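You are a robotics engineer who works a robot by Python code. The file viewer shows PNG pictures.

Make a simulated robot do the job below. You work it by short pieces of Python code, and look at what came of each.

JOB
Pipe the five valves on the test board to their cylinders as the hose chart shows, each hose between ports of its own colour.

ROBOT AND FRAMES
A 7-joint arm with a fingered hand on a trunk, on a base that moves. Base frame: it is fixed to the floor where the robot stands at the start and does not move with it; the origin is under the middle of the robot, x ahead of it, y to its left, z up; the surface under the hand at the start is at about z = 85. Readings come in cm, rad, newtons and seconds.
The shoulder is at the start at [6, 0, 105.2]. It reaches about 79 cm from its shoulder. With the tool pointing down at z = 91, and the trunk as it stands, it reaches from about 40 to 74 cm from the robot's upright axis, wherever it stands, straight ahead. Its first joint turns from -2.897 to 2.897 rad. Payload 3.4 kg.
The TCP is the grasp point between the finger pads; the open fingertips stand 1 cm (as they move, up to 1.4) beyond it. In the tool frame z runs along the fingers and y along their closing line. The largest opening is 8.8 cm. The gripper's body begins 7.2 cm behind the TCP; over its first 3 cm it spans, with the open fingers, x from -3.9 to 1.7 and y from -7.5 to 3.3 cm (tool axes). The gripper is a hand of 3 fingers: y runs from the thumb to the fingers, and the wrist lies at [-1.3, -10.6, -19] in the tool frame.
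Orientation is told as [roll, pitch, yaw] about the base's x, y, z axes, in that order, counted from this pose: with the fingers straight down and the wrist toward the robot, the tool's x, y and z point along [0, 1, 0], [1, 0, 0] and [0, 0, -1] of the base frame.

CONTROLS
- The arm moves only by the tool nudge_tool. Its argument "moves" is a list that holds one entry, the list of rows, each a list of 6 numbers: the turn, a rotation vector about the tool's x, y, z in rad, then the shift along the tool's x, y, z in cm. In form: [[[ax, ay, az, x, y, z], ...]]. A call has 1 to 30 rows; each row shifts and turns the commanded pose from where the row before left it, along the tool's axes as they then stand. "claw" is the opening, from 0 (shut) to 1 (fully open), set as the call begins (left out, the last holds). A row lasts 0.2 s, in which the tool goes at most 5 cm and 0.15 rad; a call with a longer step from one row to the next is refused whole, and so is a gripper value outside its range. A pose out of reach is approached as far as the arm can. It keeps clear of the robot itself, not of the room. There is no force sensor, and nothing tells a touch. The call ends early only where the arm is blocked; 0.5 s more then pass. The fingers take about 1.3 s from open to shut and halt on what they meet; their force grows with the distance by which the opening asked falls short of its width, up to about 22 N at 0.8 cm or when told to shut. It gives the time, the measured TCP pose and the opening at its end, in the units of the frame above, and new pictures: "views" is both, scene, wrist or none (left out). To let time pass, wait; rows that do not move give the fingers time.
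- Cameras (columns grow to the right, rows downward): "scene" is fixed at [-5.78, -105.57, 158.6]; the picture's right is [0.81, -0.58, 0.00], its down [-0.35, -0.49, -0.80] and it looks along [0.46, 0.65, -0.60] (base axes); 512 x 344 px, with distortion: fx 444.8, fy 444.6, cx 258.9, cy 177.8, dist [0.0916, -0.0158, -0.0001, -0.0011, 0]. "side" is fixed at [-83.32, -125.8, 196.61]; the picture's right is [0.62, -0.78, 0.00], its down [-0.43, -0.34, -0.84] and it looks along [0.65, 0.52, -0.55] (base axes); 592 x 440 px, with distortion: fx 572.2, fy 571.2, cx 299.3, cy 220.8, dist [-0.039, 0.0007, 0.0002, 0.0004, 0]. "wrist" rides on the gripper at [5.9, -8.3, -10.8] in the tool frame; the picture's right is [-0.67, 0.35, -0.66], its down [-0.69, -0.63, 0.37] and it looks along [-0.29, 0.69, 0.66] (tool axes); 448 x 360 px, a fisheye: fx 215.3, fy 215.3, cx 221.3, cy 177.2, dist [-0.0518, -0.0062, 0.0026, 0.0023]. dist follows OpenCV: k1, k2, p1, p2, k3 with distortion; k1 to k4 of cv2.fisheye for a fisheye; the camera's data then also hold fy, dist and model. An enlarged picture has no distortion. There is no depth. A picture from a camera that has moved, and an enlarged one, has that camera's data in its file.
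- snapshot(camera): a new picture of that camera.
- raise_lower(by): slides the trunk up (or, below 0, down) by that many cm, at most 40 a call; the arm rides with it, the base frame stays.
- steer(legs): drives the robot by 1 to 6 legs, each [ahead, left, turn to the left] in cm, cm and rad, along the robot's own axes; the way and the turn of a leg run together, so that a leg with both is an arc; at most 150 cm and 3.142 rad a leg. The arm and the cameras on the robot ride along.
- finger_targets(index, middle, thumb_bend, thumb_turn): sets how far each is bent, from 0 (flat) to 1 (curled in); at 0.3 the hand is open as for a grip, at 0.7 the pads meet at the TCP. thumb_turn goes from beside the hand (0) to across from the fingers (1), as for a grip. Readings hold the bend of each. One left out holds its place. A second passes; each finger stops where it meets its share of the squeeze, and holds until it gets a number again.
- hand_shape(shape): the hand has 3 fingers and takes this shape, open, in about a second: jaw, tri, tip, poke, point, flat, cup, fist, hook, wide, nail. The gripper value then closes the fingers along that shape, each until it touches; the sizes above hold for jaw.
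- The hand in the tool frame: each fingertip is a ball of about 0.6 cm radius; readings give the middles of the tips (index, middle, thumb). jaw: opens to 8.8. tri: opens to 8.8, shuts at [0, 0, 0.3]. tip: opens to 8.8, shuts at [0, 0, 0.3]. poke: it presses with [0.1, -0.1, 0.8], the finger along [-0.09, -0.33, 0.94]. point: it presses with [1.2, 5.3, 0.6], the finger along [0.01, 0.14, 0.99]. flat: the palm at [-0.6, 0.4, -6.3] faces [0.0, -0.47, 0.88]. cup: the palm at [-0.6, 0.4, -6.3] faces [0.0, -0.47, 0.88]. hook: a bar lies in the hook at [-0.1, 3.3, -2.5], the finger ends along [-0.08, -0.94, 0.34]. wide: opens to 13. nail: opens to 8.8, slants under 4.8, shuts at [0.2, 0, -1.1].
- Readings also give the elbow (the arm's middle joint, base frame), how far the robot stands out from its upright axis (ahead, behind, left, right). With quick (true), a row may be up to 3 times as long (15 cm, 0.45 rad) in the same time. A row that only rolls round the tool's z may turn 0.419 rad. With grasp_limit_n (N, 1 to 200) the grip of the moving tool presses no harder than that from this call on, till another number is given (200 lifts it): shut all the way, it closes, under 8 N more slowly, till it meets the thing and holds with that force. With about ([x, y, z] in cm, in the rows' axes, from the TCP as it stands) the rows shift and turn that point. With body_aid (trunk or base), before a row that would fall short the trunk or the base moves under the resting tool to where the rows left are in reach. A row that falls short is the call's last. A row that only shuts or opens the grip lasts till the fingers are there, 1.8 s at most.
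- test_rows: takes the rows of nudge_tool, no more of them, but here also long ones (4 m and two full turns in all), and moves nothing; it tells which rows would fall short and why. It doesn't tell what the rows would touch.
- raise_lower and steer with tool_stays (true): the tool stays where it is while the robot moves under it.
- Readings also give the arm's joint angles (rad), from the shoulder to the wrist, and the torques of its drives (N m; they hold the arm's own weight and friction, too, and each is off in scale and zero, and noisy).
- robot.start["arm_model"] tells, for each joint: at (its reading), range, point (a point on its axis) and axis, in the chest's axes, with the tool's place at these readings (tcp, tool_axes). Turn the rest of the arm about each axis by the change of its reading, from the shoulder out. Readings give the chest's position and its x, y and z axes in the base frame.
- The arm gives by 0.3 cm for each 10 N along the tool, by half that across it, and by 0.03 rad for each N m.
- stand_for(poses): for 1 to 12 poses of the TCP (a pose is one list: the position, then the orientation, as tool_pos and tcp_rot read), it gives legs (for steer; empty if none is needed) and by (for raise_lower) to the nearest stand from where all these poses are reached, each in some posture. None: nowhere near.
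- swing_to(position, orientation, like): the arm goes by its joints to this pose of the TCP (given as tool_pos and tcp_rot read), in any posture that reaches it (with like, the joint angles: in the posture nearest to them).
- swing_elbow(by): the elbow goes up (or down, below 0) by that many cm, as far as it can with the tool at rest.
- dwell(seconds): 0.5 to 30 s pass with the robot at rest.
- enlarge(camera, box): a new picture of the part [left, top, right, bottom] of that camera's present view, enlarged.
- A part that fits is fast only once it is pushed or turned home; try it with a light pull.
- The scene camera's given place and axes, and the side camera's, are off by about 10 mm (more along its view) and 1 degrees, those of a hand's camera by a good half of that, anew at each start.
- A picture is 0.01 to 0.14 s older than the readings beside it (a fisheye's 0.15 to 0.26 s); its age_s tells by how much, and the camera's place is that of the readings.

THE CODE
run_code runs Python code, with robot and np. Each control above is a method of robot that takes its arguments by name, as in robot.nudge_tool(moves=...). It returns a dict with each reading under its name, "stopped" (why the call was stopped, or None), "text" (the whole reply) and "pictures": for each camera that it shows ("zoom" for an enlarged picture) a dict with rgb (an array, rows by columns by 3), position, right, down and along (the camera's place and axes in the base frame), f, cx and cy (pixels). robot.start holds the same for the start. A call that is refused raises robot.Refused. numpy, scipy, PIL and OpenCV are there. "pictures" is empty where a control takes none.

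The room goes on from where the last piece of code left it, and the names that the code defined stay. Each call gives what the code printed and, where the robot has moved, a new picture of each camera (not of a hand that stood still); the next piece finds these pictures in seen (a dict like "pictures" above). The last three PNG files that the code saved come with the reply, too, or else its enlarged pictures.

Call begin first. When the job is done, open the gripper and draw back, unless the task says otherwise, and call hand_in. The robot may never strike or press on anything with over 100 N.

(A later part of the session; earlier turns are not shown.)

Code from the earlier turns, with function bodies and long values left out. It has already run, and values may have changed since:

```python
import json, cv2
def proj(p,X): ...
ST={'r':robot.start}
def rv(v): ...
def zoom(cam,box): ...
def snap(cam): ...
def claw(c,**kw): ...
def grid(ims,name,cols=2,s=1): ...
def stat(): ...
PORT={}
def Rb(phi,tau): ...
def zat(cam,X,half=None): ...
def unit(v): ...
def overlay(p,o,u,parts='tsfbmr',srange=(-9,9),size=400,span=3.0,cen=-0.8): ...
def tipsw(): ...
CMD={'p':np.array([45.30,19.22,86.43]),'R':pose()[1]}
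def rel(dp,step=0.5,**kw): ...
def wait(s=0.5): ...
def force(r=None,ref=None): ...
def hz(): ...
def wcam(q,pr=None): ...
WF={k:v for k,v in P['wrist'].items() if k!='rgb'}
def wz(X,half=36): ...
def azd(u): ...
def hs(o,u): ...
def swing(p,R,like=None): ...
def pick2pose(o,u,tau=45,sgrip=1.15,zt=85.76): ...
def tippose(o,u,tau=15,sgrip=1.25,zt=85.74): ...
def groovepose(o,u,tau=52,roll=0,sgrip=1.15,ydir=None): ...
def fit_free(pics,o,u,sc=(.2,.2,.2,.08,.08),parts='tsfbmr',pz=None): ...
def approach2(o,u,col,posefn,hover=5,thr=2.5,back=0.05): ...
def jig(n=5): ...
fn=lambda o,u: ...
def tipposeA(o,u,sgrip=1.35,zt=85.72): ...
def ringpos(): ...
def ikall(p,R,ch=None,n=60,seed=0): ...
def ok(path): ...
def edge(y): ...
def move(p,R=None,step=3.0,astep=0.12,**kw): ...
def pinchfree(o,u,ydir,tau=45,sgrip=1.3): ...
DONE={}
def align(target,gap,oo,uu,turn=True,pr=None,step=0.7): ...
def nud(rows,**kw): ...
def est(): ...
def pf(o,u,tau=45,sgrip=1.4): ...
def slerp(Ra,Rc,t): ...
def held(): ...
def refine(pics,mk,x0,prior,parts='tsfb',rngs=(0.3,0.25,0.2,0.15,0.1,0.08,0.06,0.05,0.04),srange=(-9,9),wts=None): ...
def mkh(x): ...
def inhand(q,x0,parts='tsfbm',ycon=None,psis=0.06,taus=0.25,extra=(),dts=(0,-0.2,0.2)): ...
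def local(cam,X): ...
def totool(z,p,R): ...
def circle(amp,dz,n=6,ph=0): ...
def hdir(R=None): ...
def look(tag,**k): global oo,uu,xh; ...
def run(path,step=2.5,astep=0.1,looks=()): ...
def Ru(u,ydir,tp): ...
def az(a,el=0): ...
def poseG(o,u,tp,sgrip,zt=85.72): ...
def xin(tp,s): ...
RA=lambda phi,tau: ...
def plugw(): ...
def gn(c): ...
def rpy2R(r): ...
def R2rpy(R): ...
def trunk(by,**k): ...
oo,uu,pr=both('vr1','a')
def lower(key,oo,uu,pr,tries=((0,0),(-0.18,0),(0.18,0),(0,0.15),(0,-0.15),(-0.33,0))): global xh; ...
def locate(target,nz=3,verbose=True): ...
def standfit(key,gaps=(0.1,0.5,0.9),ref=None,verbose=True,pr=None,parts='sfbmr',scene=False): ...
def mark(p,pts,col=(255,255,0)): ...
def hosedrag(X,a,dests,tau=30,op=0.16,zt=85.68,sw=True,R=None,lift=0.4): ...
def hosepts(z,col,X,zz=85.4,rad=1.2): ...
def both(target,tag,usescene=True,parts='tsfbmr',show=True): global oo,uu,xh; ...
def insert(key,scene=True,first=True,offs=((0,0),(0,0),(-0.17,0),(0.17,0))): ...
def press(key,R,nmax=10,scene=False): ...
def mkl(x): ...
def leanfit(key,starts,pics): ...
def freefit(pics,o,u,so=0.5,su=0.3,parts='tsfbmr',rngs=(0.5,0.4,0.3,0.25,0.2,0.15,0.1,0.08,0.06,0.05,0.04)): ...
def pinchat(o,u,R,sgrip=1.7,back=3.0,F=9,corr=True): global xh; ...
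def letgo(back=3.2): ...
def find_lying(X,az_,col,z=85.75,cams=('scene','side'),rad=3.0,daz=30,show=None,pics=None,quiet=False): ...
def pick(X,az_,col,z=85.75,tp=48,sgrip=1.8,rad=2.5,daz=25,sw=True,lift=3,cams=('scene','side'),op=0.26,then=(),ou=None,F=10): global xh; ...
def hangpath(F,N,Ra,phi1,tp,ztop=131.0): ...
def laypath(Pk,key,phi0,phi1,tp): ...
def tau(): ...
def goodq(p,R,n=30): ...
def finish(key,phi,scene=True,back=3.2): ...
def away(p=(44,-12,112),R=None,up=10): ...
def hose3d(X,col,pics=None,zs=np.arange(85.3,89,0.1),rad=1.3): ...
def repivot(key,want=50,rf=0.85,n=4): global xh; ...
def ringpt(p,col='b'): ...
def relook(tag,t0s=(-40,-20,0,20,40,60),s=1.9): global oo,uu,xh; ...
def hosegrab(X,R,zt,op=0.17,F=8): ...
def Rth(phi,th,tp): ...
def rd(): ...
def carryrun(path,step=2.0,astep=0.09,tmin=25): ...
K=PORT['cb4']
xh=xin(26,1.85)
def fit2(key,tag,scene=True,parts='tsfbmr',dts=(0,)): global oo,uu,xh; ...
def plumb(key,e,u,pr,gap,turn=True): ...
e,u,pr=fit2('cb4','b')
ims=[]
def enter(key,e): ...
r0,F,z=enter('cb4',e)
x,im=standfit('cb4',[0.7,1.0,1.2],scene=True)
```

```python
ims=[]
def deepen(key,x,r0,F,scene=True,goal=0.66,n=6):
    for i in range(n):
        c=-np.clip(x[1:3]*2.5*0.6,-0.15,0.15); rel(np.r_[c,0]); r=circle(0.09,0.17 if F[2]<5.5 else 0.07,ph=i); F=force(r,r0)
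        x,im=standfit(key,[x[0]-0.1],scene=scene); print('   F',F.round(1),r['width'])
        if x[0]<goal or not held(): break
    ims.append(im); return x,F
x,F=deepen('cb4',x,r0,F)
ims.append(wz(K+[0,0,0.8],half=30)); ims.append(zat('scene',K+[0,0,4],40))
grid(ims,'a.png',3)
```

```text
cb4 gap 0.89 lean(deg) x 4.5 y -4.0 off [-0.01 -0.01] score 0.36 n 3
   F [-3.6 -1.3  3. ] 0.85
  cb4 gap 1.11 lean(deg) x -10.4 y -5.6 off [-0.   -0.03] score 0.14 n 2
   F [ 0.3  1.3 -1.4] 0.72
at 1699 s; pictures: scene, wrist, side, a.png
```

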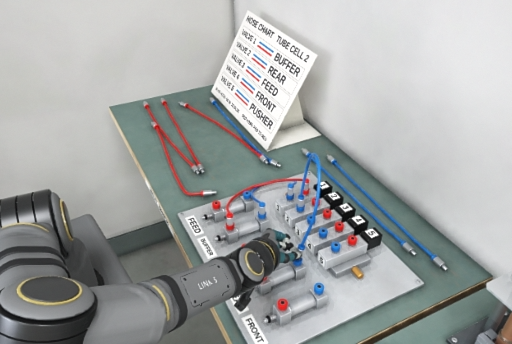

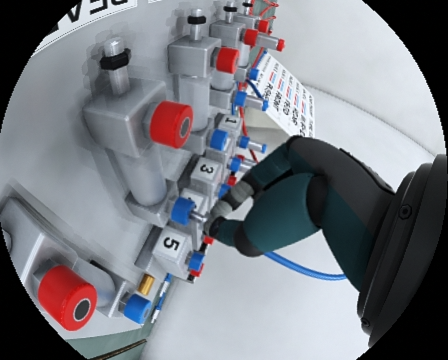

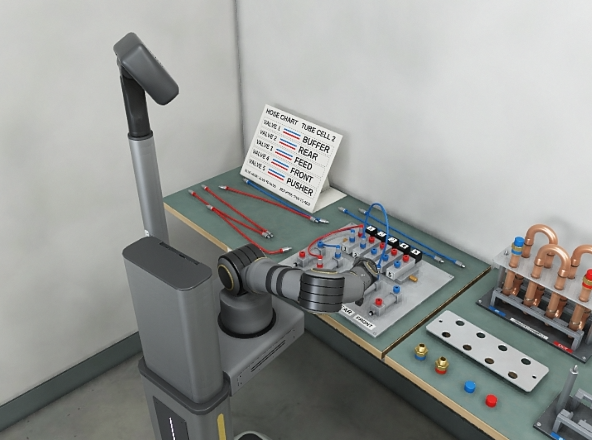

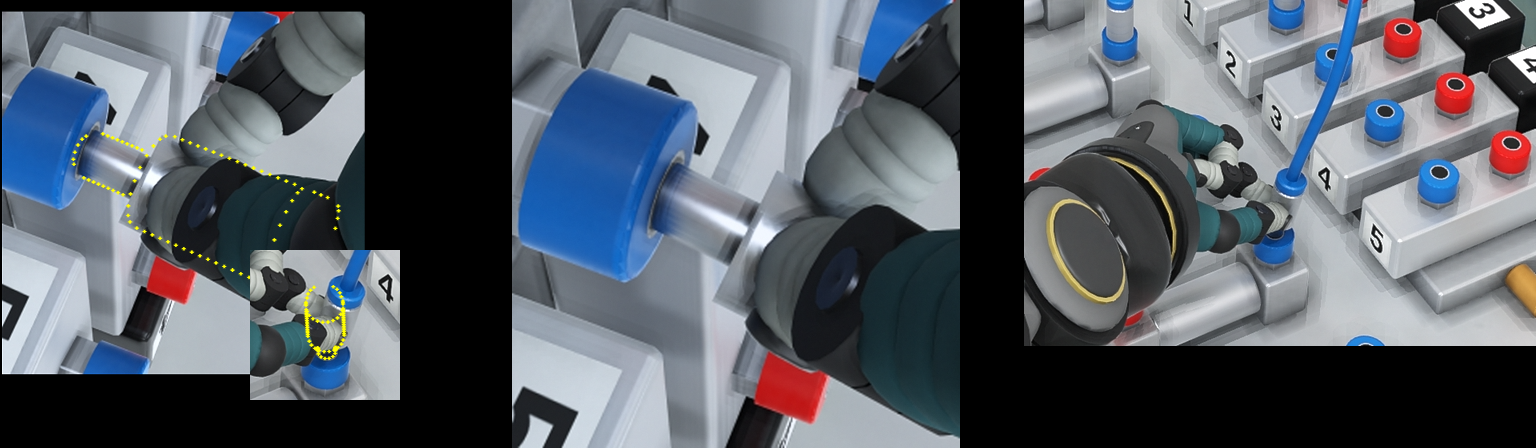

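```python
ims=[]
claw(0.24); wait()
p,R,n=locate('cb4'); w=wcam(zoom('wrist',list(np.r_[proj(wcam(WF),K+[0,0,1.6])-34,proj(wcam(WF),K+[0,0,1.6])+34])),(p,R)); z,m=local('scene',K+[0,0,1.5])
o,u=leanfit('cb4',[(0.2,-0.05),(0.25,0.1),(0.1,-0.1),(0.3,-0.1)],[w,z])
ims=[overlay(w,o,u),overlay(z,o,u),zat('side',K+[0,0,3],20)]; grid(ims,'a.png',3); print(p+R@np.array([0.05,-0.05,0.3])-(o-1.6*u))
```

```text
locate ['cr4'] d [ 0.23  0.05 -0.04] res 0.0
[ 0.93  0.03 -0.19 -0.05 -0.04] 0.35498349891206205
[-0.16  0.62 -0.75]
at 1701 s; pictures: scene, wrist, side, a.png
```

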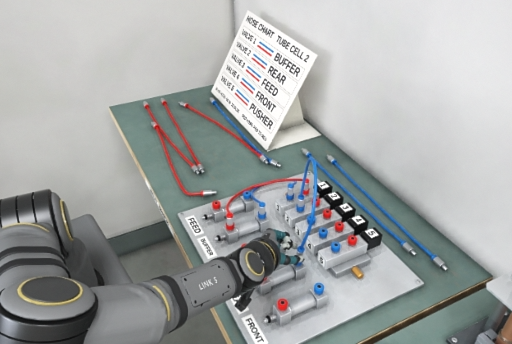

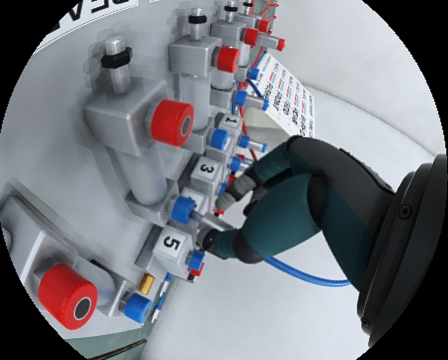

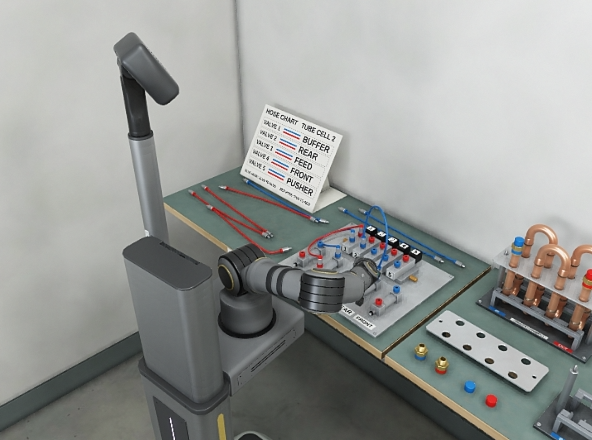

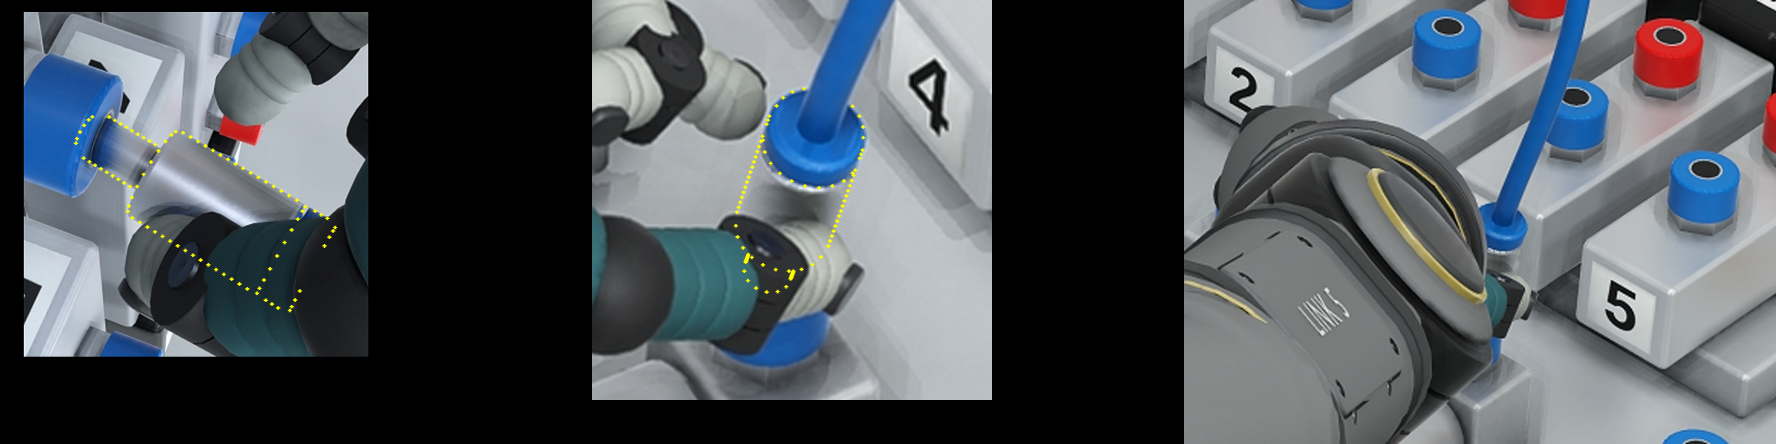

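```python
ims=[]
m=np.array([0.05,-0.05,0.3]); hh=hdir()
d=(o-1.55*u)-(p+R@m)+0.28*hh+np.array([0.03,0.1,0]); print(d)
rel([0,0,d[2]],step=0.3); rel([d[0],d[1],0],step=0.25); wait()
ims.append(hz())
claw(0.0,grasp_limit_n=12); wait(); r0=ST['r']; print(rd())
x,im=standfit('cb4',[0.9],scene=True); ims.append(im)
rel(np.r_[-x[1:3]*2.5*0.8,-0.03],step=0.12); wait(); x,im=standfit('cb4',[0.9],scene=True); ims.append(im); print(force(ST['r'],r0),rd())
grid(ims,'a.png',3)
```

```text
[ 0.45 -0.59  0.7 ]
(0.0, [0.7, 0.94, 0.69, 1.0], [[0.11, 0.35, 0.33], [-0.1, -0.69, 0.21]])
  cb4 gap 0.78 lean(deg) x 3.1 y 4.1 off [0.01 0.04] score 0.10 n 2
  cb4 gap 0.78 lean(deg) x 1.7 y 0.4 off [-0.   -0.04] score 0.14 n 2
[-0.65 -0.05  0.14] (0.0, [0.71, 1.0, 0.7, 1.0], [[0.17, -0.02, 0.23], [-0.12, -0.33, 0.32]])
at 1708 s; pictures: scene, wrist, side, a.png
```

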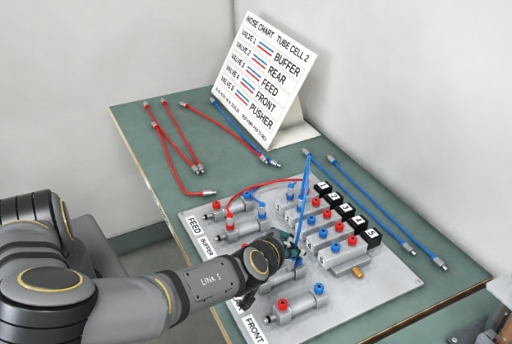

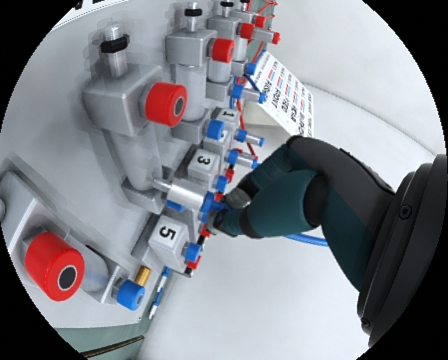

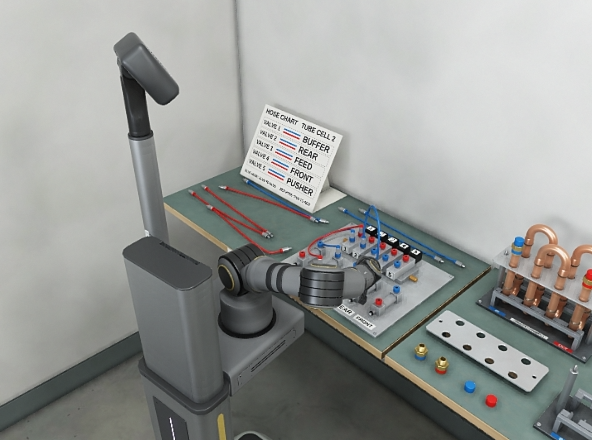

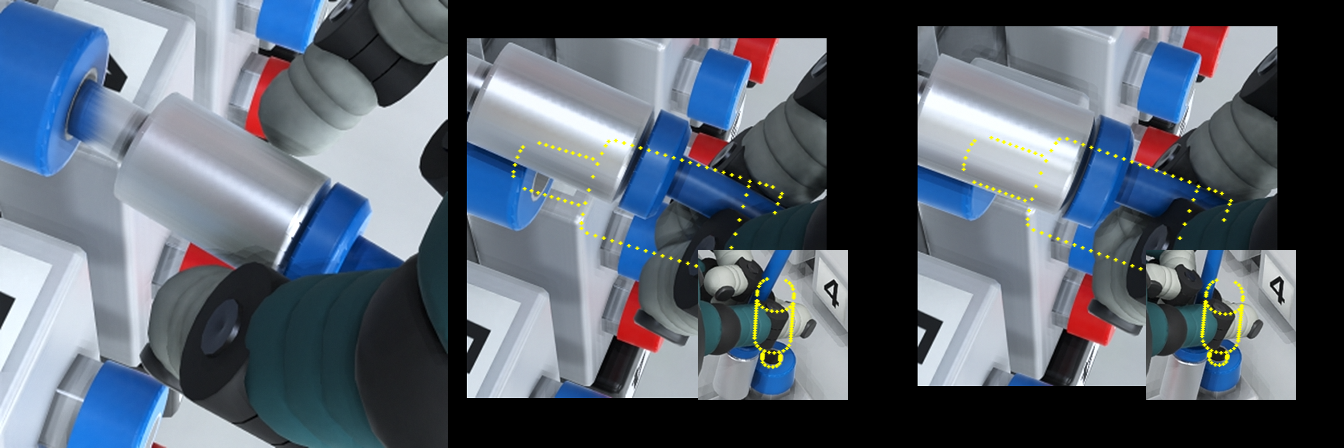

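```python
ims=[]
X=np.array([33.8,-60.6,91.5]); w=wz(X,half=55); z,_=local('scene',X); d1=zat('side',X,24)
o,u,s=freefit([w,z],np.array([33.9,-60.8,90.2]),[0,0,-1],so=1.0,su=0.3); print(o,u,s)
ims=[w,z,overlay(w,o,u),overlay(z,o,u)]; grid(ims,'a.png',2); print(tipsw()); stat()
```

```text
[ 33.92 -60.53  90.46] [ 0.15  0.03 -0.99] 0.19351522567949253
[[ 35.62 -60.89  92.84]
 [ 32.07 -60.11  96.57]
 [ 35.76 -61.27  93.01]]
t 1708.4 p [35.54, -60.86, 93.11] rot [-0.952, -0.047, 1.263] w 0.0 q [-1.37, -1.182, -1.981, 2.208, -2.395, -0.154, -0.269] el [-8.56, -72.18, 120.47] base [-12.2, -47.33, -0.005] tr [-59.2, -0.3]
at 1708 s; pictures: a.png
```

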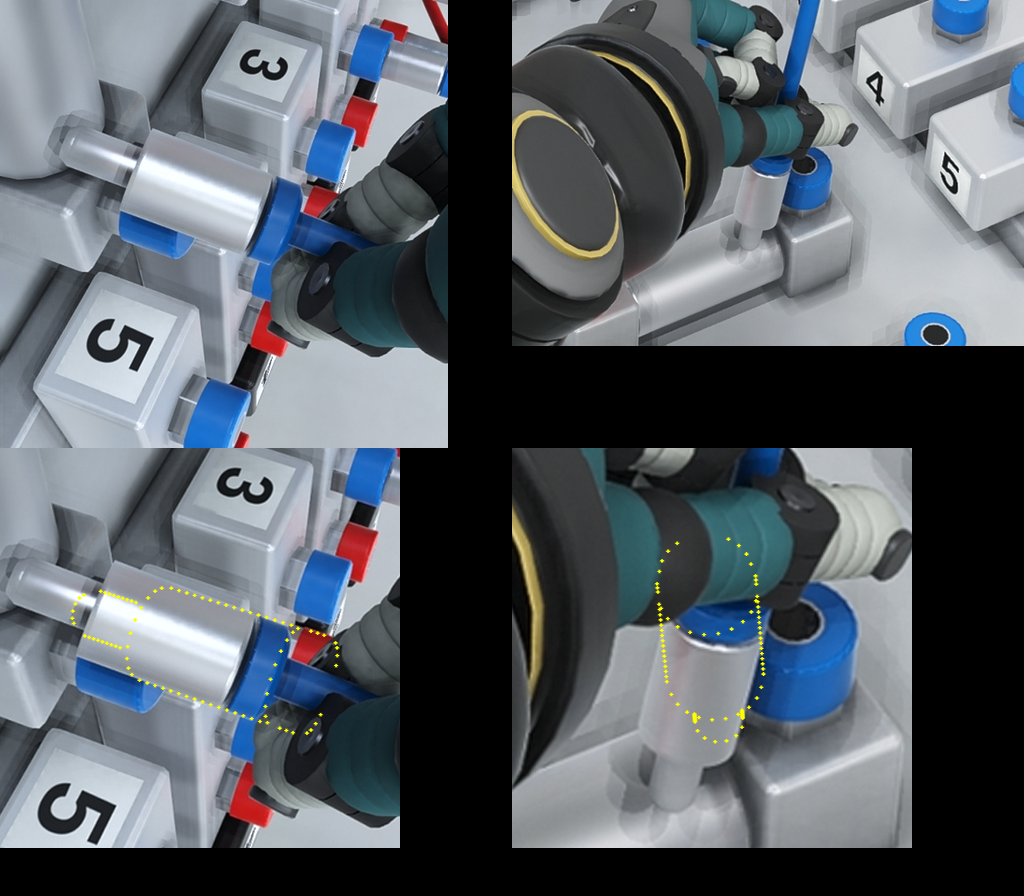

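```python
ims=[]
hh=hdir(); rel(-0.7*hh+[0,0.25,-0.1],step=0.2); wait(); print(rd()); ims.append(hz())
claw(0.04); wait(); print(rd()); ims.append(hz())
rel(-0.4*hh,step=0.15); wait(); print(rd()); ims.append(hz()); ims.append(zat('scene',X+[0.5,0,0.5],20))
grid(ims,'a.png',2)
```

```text
(0.0, [0.71, 1.0, 0.7, 1.0], [[0.17, -0.02, 0.23], [-0.12, -0.33, 0.32]])
(0.42, [0.67, 0.93, 0.68, 1.0], [[0.19, 0.8, 0.38], [0.01, -0.95, 0.23]])
(0.42, [0.67, 0.93, 0.68, 1.0], [[0.19, 0.8, 0.38], [0.01, -0.95, 0.23]])
at 1714 s; pictures: scene, wrist, side, a.png
```

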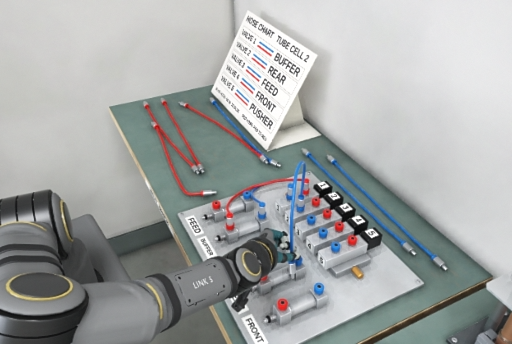

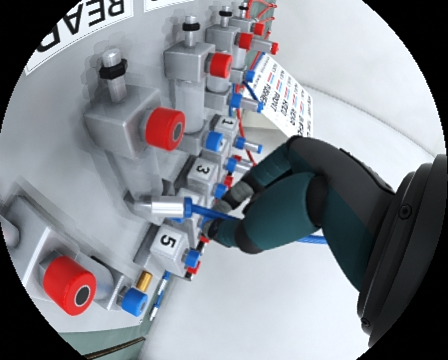

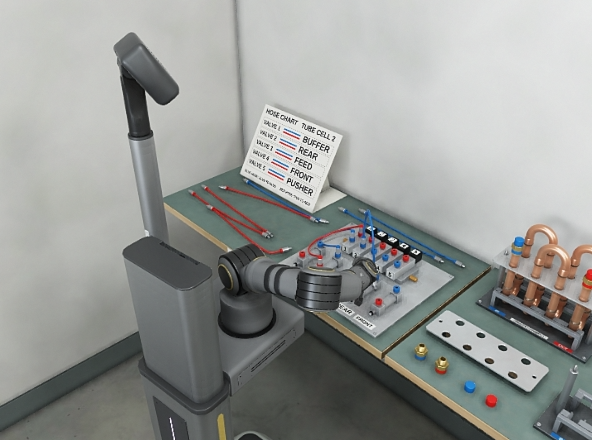

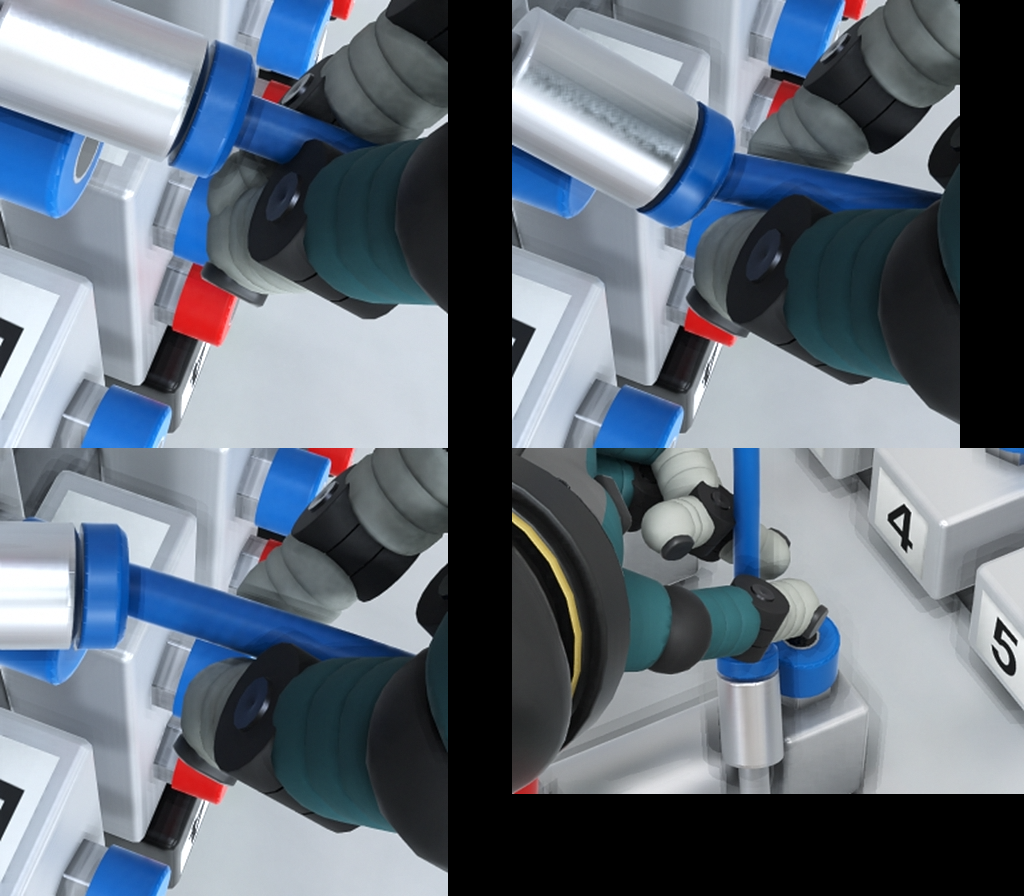

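```python
ims=[]
rel(-0.6*hh+[0,0,-0.4],step=0.15); wait(); print(rd()); ims.append(wz(CMD['p']+[0,0,-1.2],half=45)); ims.append(zat('scene',X+[0,0,0],20))
grid(ims,'a.png',2); print(tipsw())
```

```text
(0.42, [0.67, 0.93, 0.68, 1.0], [[0.19, 0.8, 0.38], [0.01, -0.95, 0.23]])
[[ 34.21 -59.31  92.14]
 [ 31.12 -59.65  95.34]
 [ 33.66 -60.98  92.29]]
at 1716 s; pictures: scene, wrist, side, a.png
```

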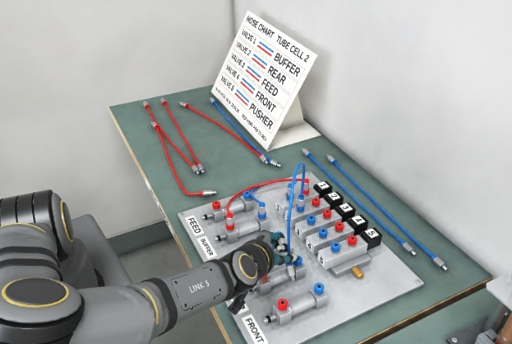

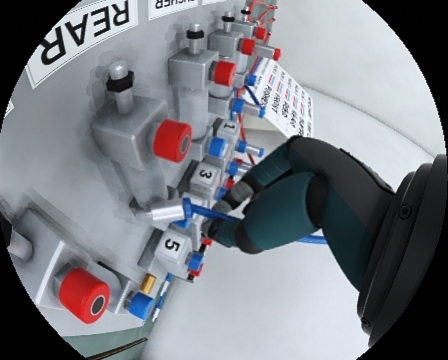

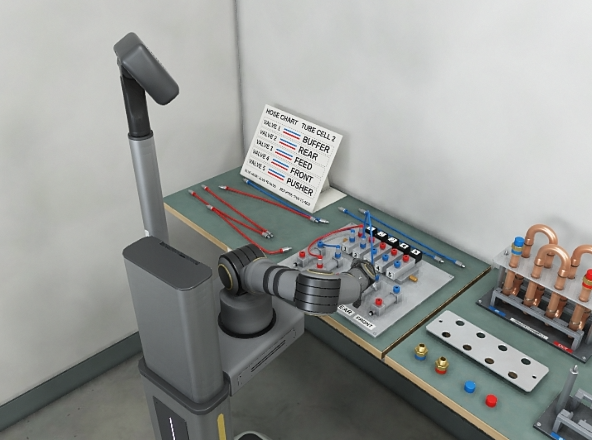

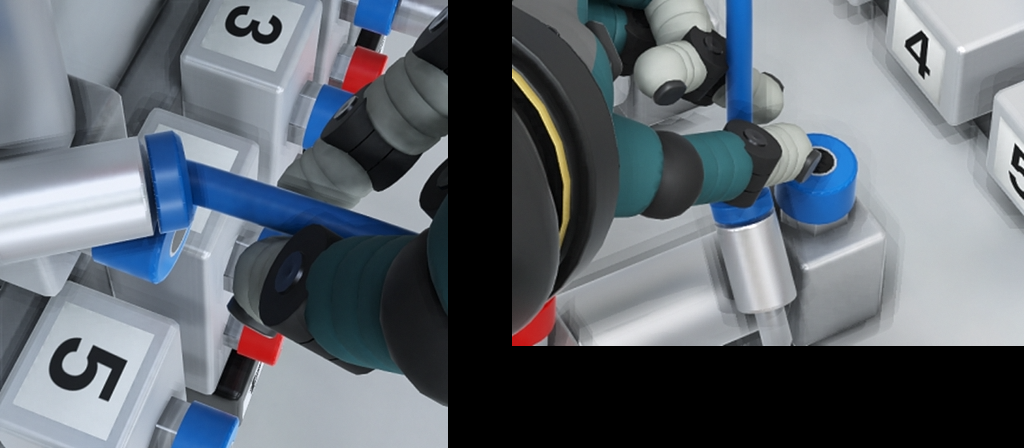

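```python
ims=[]
claw(0.0,grasp_limit_n=12); wait(); print(rd()); ims.append(wz(CMD['p']+[0,0,-1.8],half=50))
rel([0.5,0,2.5],step=0.5); wait(); print(rd()); ims.append(wz(CMD['p']+[0,0,-1.8],half=50)); ims.append(zat('scene',CMD['p']+[0,0,-1.5],22))
grid(ims,'a.png',3); print(tipsw())
```

```text
(0.01, [0.7, 0.96, 0.7, 1.0], [[0.06, 0.16, 0.38], [0.0, -0.29, 0.26]])
(0.01, [0.7, 1.0, 0.7, 1.0], [[0.06, 0.16, 0.38], [0.0, -0.29, 0.26]])
[[ 34.55 -59.99  94.81]
 [ 30.73 -59.37  98.39]
 [ 34.36 -60.4   94.91]]
at 1720 s; pictures: scene, wrist, side, a.png
```

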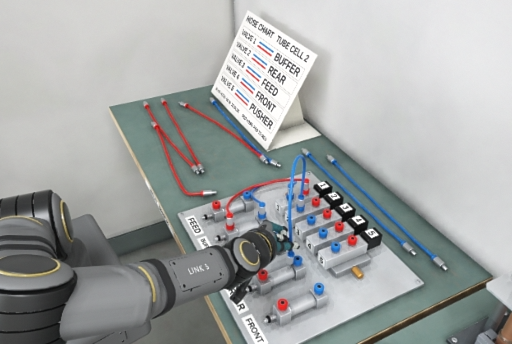

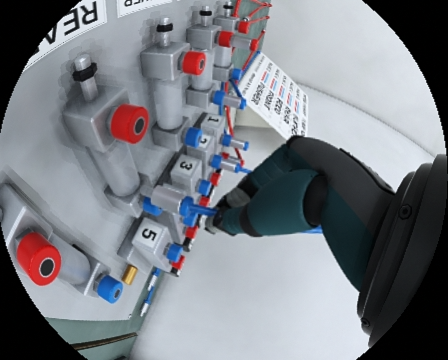

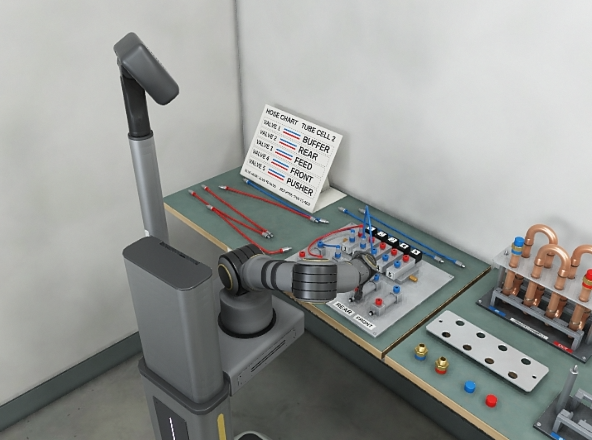

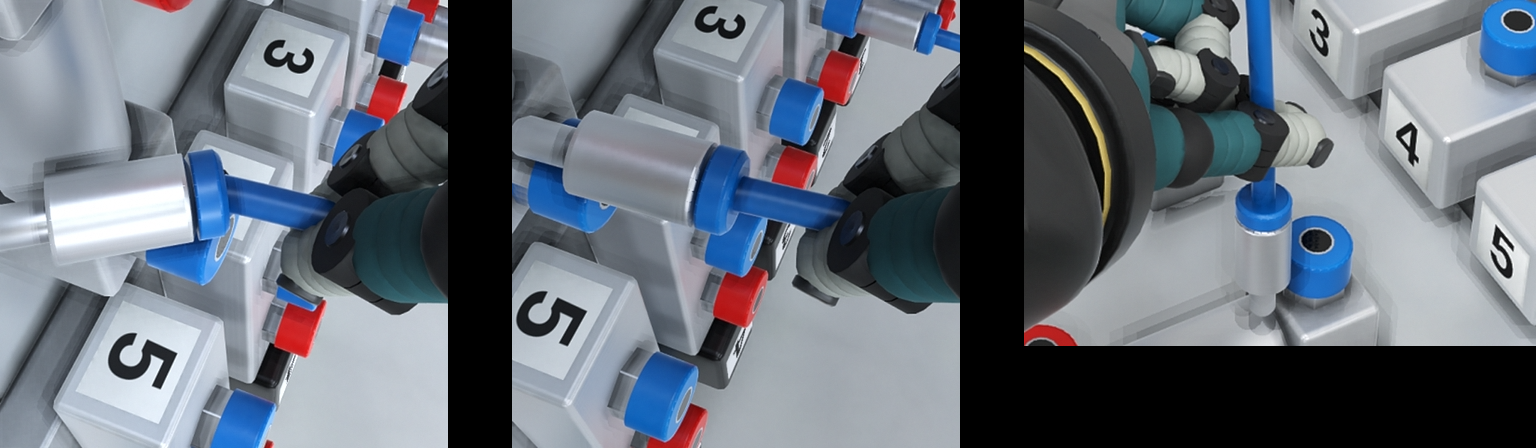

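```python
ims=[]
def fitw(key,o,u,tag,parts='tsfbmr',so=0.6,su=0.15,scene=True,rngs=(0.5,0.4,0.3,0.25,0.2,0.15,0.1,0.08,0.06,0.05,0.04)):
    "free plug near a port, from the wrist and scene cameras"
    p,R,n=locate(key,verbose=False); c=np.clip(proj(wcam(WF,(p,R)),o-0.7*u),38,[410,322]); w=wcam(zoom('wrist',list(np.r_[c-38,c+38])),(p,R)); pics=[w]
    if scene: z,m=local('scene',(o+PORT[key])/2+[0,0,0.5]); pics.append(z)
    o,u,s=freefit(pics,o,u,so=so,su=su,parts=parts,rngs=rngs); im=np.hstack([overlay(q,o,u,size=300) for q in pics]); cv2.putText(im,tag,(5,20),0,0.6,(0,255,255),2); ims.append(im)
    print(' ',tag,'tip-port',o+1.2*u-PORT[key],'axis',u,'sc %.2f'%s,'n',n,'ring below tips %.2f'%(tipsw()[[0,2],2].mean()-(o-2.6*u)[2])); return o,u
o,u=fitw('cb4',np.array([33.9,-60.6,90.2]),np.array([0,0,-1.]),'a')
rel([0,0,2.4],step=0.6); wait()
o,u=fitw('cb4',o+[0,0,2.3],u,'b')
grid(ims,'a.png',2)
```

```text
a tip-port [-1.78  0.11 -1.28] axis [-0.01 -0.   -1.  ] sc 0.50 n 3 ring below tips 1.88
  b tip-port [-1.87  0.11  1.41] axis [-0.03 -0.   -1.  ] sc 0.46 n 4 ring below tips 1.74
at 1727 s; pictures: scene, wrist, side, a.png
```

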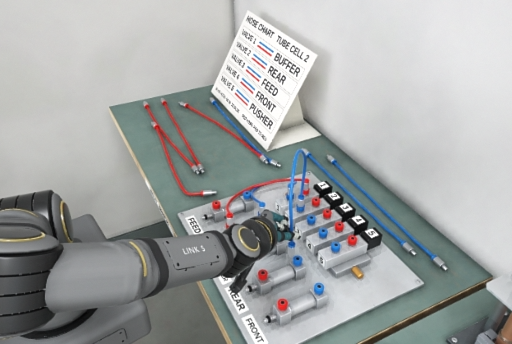

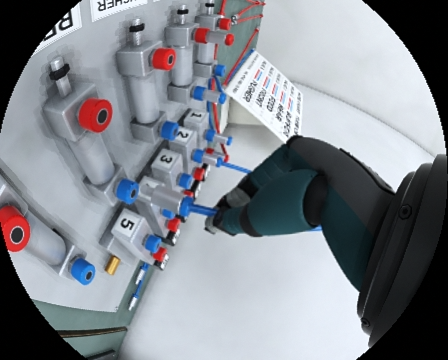

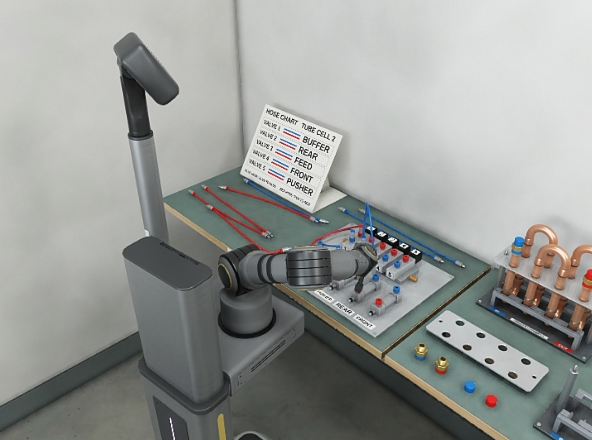

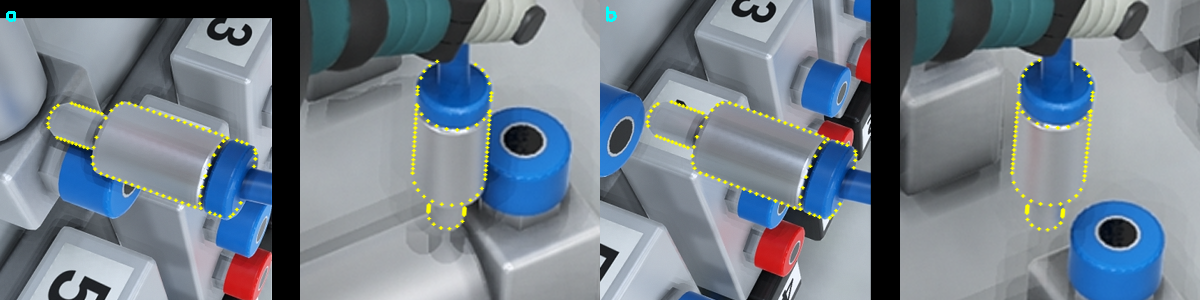

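```python
ims=[]
def goto(key,o,u,gap,step=0.5):
    d=PORT[key]+[0,0,gap]-(o+1.2*u); rel(d,step=step); wait(); return o+d
o=goto('cb4',o,u,0.5); o,u=fitw('cb4',o,u,'c',so=0.3,su=0.08)
o=goto('cb4',o,u,0.2,0.2); o,u=fitw('cb4',o,u,'d',so=0.3,su=0.08)
d=K-(o+1.2*u); rel([d[0],d[1],0]); r0=ST['r']
for k in range(3):
    r=rel([0,0,-0.25],step=0.1); print(force(r,r0).round(1))
wait(); o,u=fitw('cb4',o+[0,0,-0.6],u,'e',so=0.3,su=0.1,parts='sfbmr')
grid(ims,'a.png',2)
```

```text
c tip-port [ 0.12 -0.    0.31] axis [ 0.02  0.02 -1.  ] sc 0.38 n 4 ring below tips 1.80
  d tip-port [-0.02 -0.03  0.21] axis [ 0.01  0.02 -1.  ] sc 0.44 n 3 ring below tips 1.82
[-0.4  0.1  0.5]
[-0.5 -0.2  2.3]
[-0.3 -0.1  4.1]
  e tip-port [-0.06 -0.03 -0.34] axis [ 0.02 -0.   -1.  ] sc 0.37 n 3 ring below tips 1.70
at 1736 s; pictures: scene, wrist, side, a.png
```

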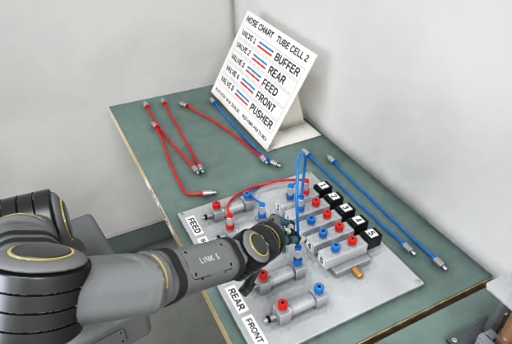

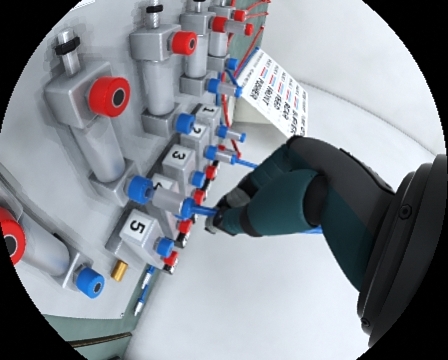

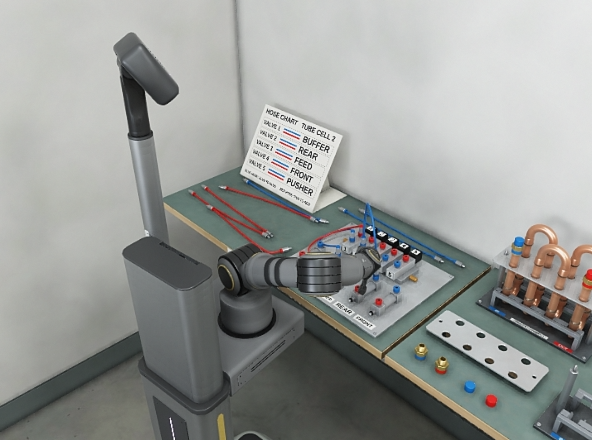

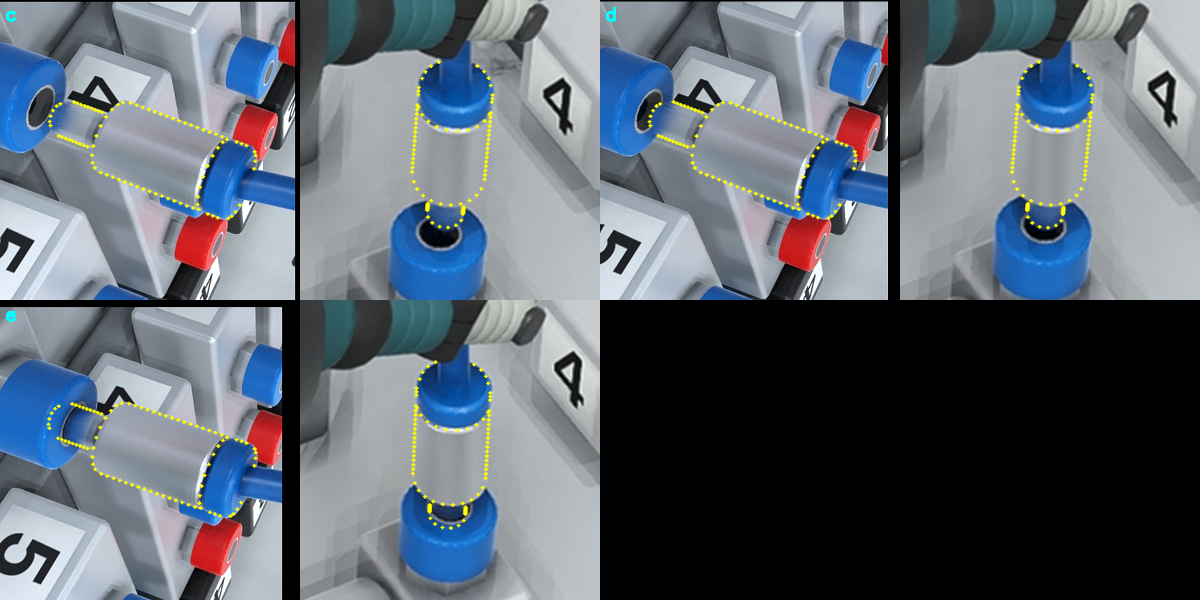

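```python
ims=[]
for k in range(4):
    r=rel([0,0,-0.2],step=0.1); wait(); F=force(r,r0); print(F.round(1),rd())
    o,u=fitw('cb4',o+[0,0,-0.08],u,'p%d'%k,so=0.2,su=0.1,parts='sfbmr',rngs=(0.25,0.2,0.15,0.1,0.08,0.06,0.05,0.04))
    if np.linalg.norm(u[:2])>0.1: break
grid(ims,'a.png',2)
```

```text
[3.1 0.5 4.1] (0.01, [0.7, 1.0, 0.7, 1.0], [[0.06, 0.16, 0.38], [0.0, -0.29, 0.26]])
  p0 tip-port [-0.08 -0.03 -0.42] axis [ 0.02 -0.   -1.  ] sc 0.38 n 2 ring below tips 1.59
[ 0.4 -0.1  5.9] (0.01, [0.7, 1.0, 0.7, 1.0], [[0.06, 0.16, 0.38], [0.0, -0.29, 0.26]])
  p1 tip-port [-0.17 -0.05 -0.57] axis [-0.02 -0.02 -1.  ] sc 0.37 n 2 ring below tips 1.43
[1.1 0.2 7.7] (0.01, [0.7, 1.0, 0.7, 1.0], [[0.06, 0.16, 0.38], [0.0, -0.29, 0.26]])
  p2 tip-port [-0.19 -0.05 -0.62] axis [-0.01 -0.   -1.  ] sc 0.39 n 2 ring below tips 1.49
[4.7 0.9 7.2] (0.01, [0.7, 1.0, 0.7, 1.0], [[0.06, 0.16, 0.38], [0.0, -0.29, 0.26]])
  p3 tip-port [-0.09 -0.03 -0.66] axis [ 0.04  0.04 -1.  ] sc 0.35 n 2 ring below tips 1.40
at 1741 s; pictures: scene, wrist, side, a.png
```

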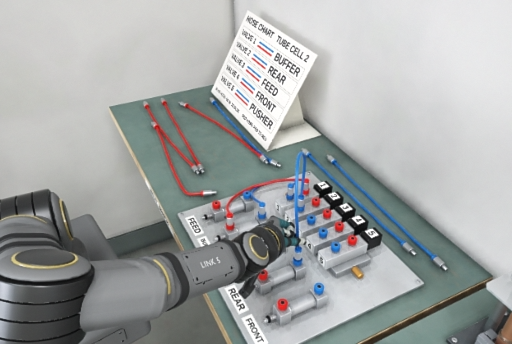

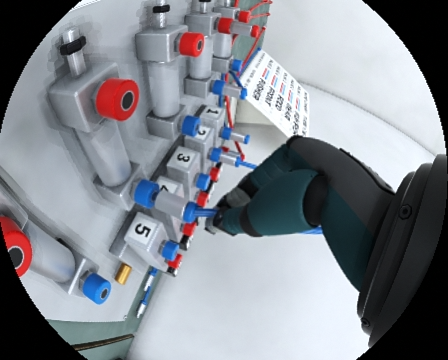

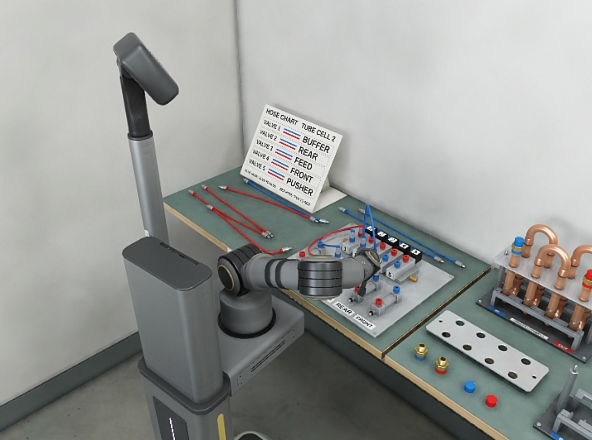

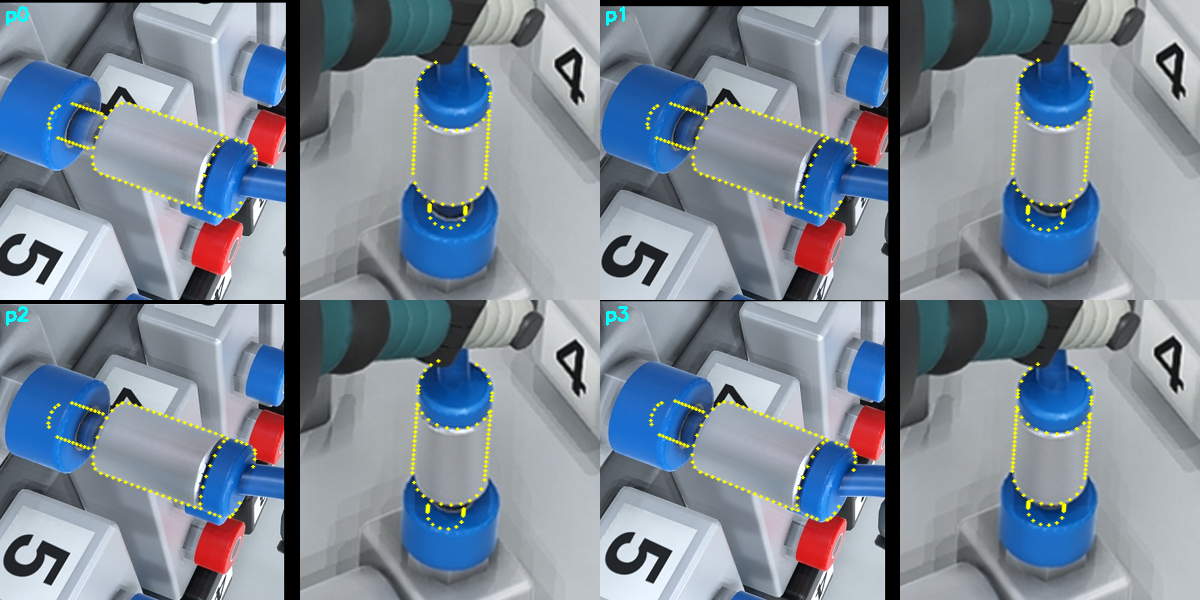

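```python
ims=[]
for k in range(8):
    r=rel([0,0,-0.2],step=0.1); wait(); F=force(r,r0); print(F.round(1))
    o,u=fitw('cb4',o+[0,0,-0.08],u,'p%d'%k,so=0.2,su=0.1,parts='fbmr',rngs=(0.25,0.2,0.15,0.1,0.08,0.06,0.05,0.04))
    if np.linalg.norm(u[:2])>0.1 or o[2]-K[2]<0.04 or F[2]>25: break
grid(ims[-4:],'a.png',2)
```

```text
[ 1.9  0.8 10.2]
  p0 tip-port [-0.15  0.06 -0.69] axis [ 0.03  0.11 -0.99] sc 0.41 n 3 ring below tips 1.21
at 1742 s; pictures: scene, wrist, side, a.png
```

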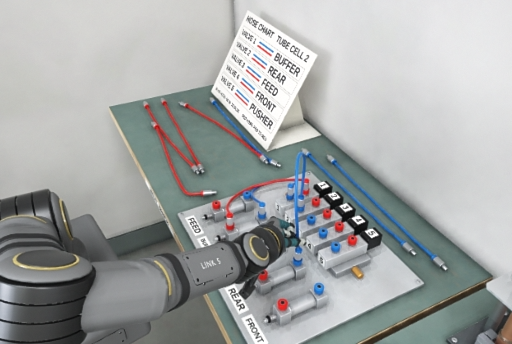

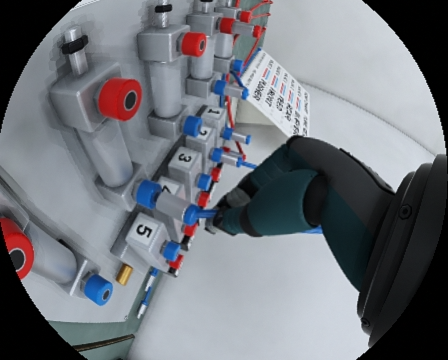

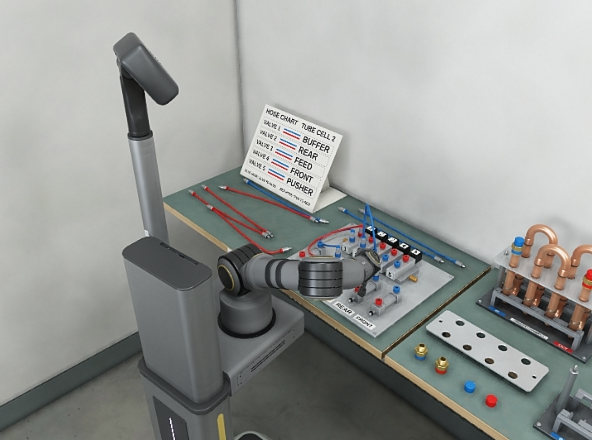

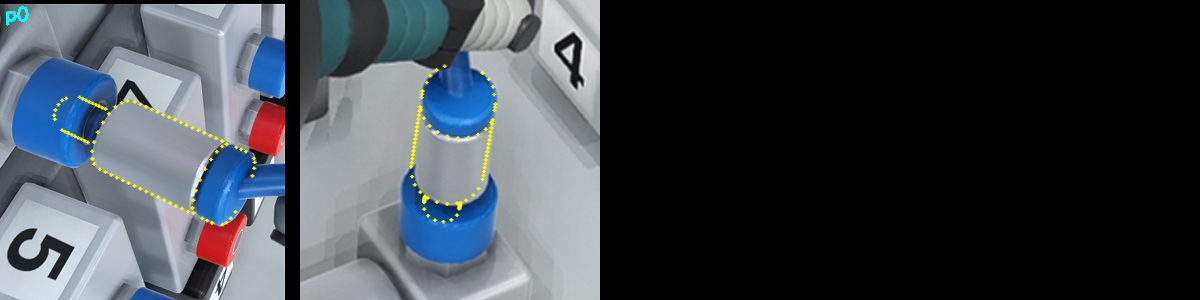

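```python
ims=[]
rel([0,0,0.4],step=0.1); claw(0.23); h=hdir(); rel(-4.2*h+[0,0,0.2],step=0.8); wait(); ims.append(snap('scene'))
rel(-0.6*h+[0,0,2.0],step=1.2)
res=press('cb4',Rb(-18,50)); print(res,DONE); stat()
ims.append(snap('scene')); grid(ims,'a.png',3)
```

```text
cb4 gap 0.56 lean(deg) x -1.2 y -2.1 off [-0.06 -0.05] score 0.61 n 4
  press 0 over 0.30 F [ 3.  0. 10.] gap 0.21 lean -1.4 -1.8 [0.14, 0.85, 0.25]
  press 1 over 0.40 F [ 2.  0. 11.] gap 0.06 lean -0.0 -0.4 [0.14, 0.85, 0.25]
  press 2 over 0.59 F [ 4.  1. 16.] gap -0.00 lean -1.8 -0.4 [0.14, 0.85, 0.25]
  cb4 gap 0.02 lean(deg) x -1.3 y -0.5 off [-0.05 -0.02] score 0.63 n 5
[ 0.02 -0.02 -0.01 -0.05 -0.02] {'vb1': 1, 'cb2': 1, 'vr1': 1, 'cr2': 1, 'vb2': 1, 'cb4': 1}
t 1765.1 p [35.23, -60.89, 95.71] rot [-0.699, 0.005, 1.252] w 0.43 q [-1.62, -0.653, -2.136, 2.124, -2.313, -0.433, 0.192] el [-2.76, -64.43, 131.13] base [-12.2, -47.33, -0.005] tr [-58.6, 0.4]
at 1766 s; pictures: scene, wrist, side, a.png
```

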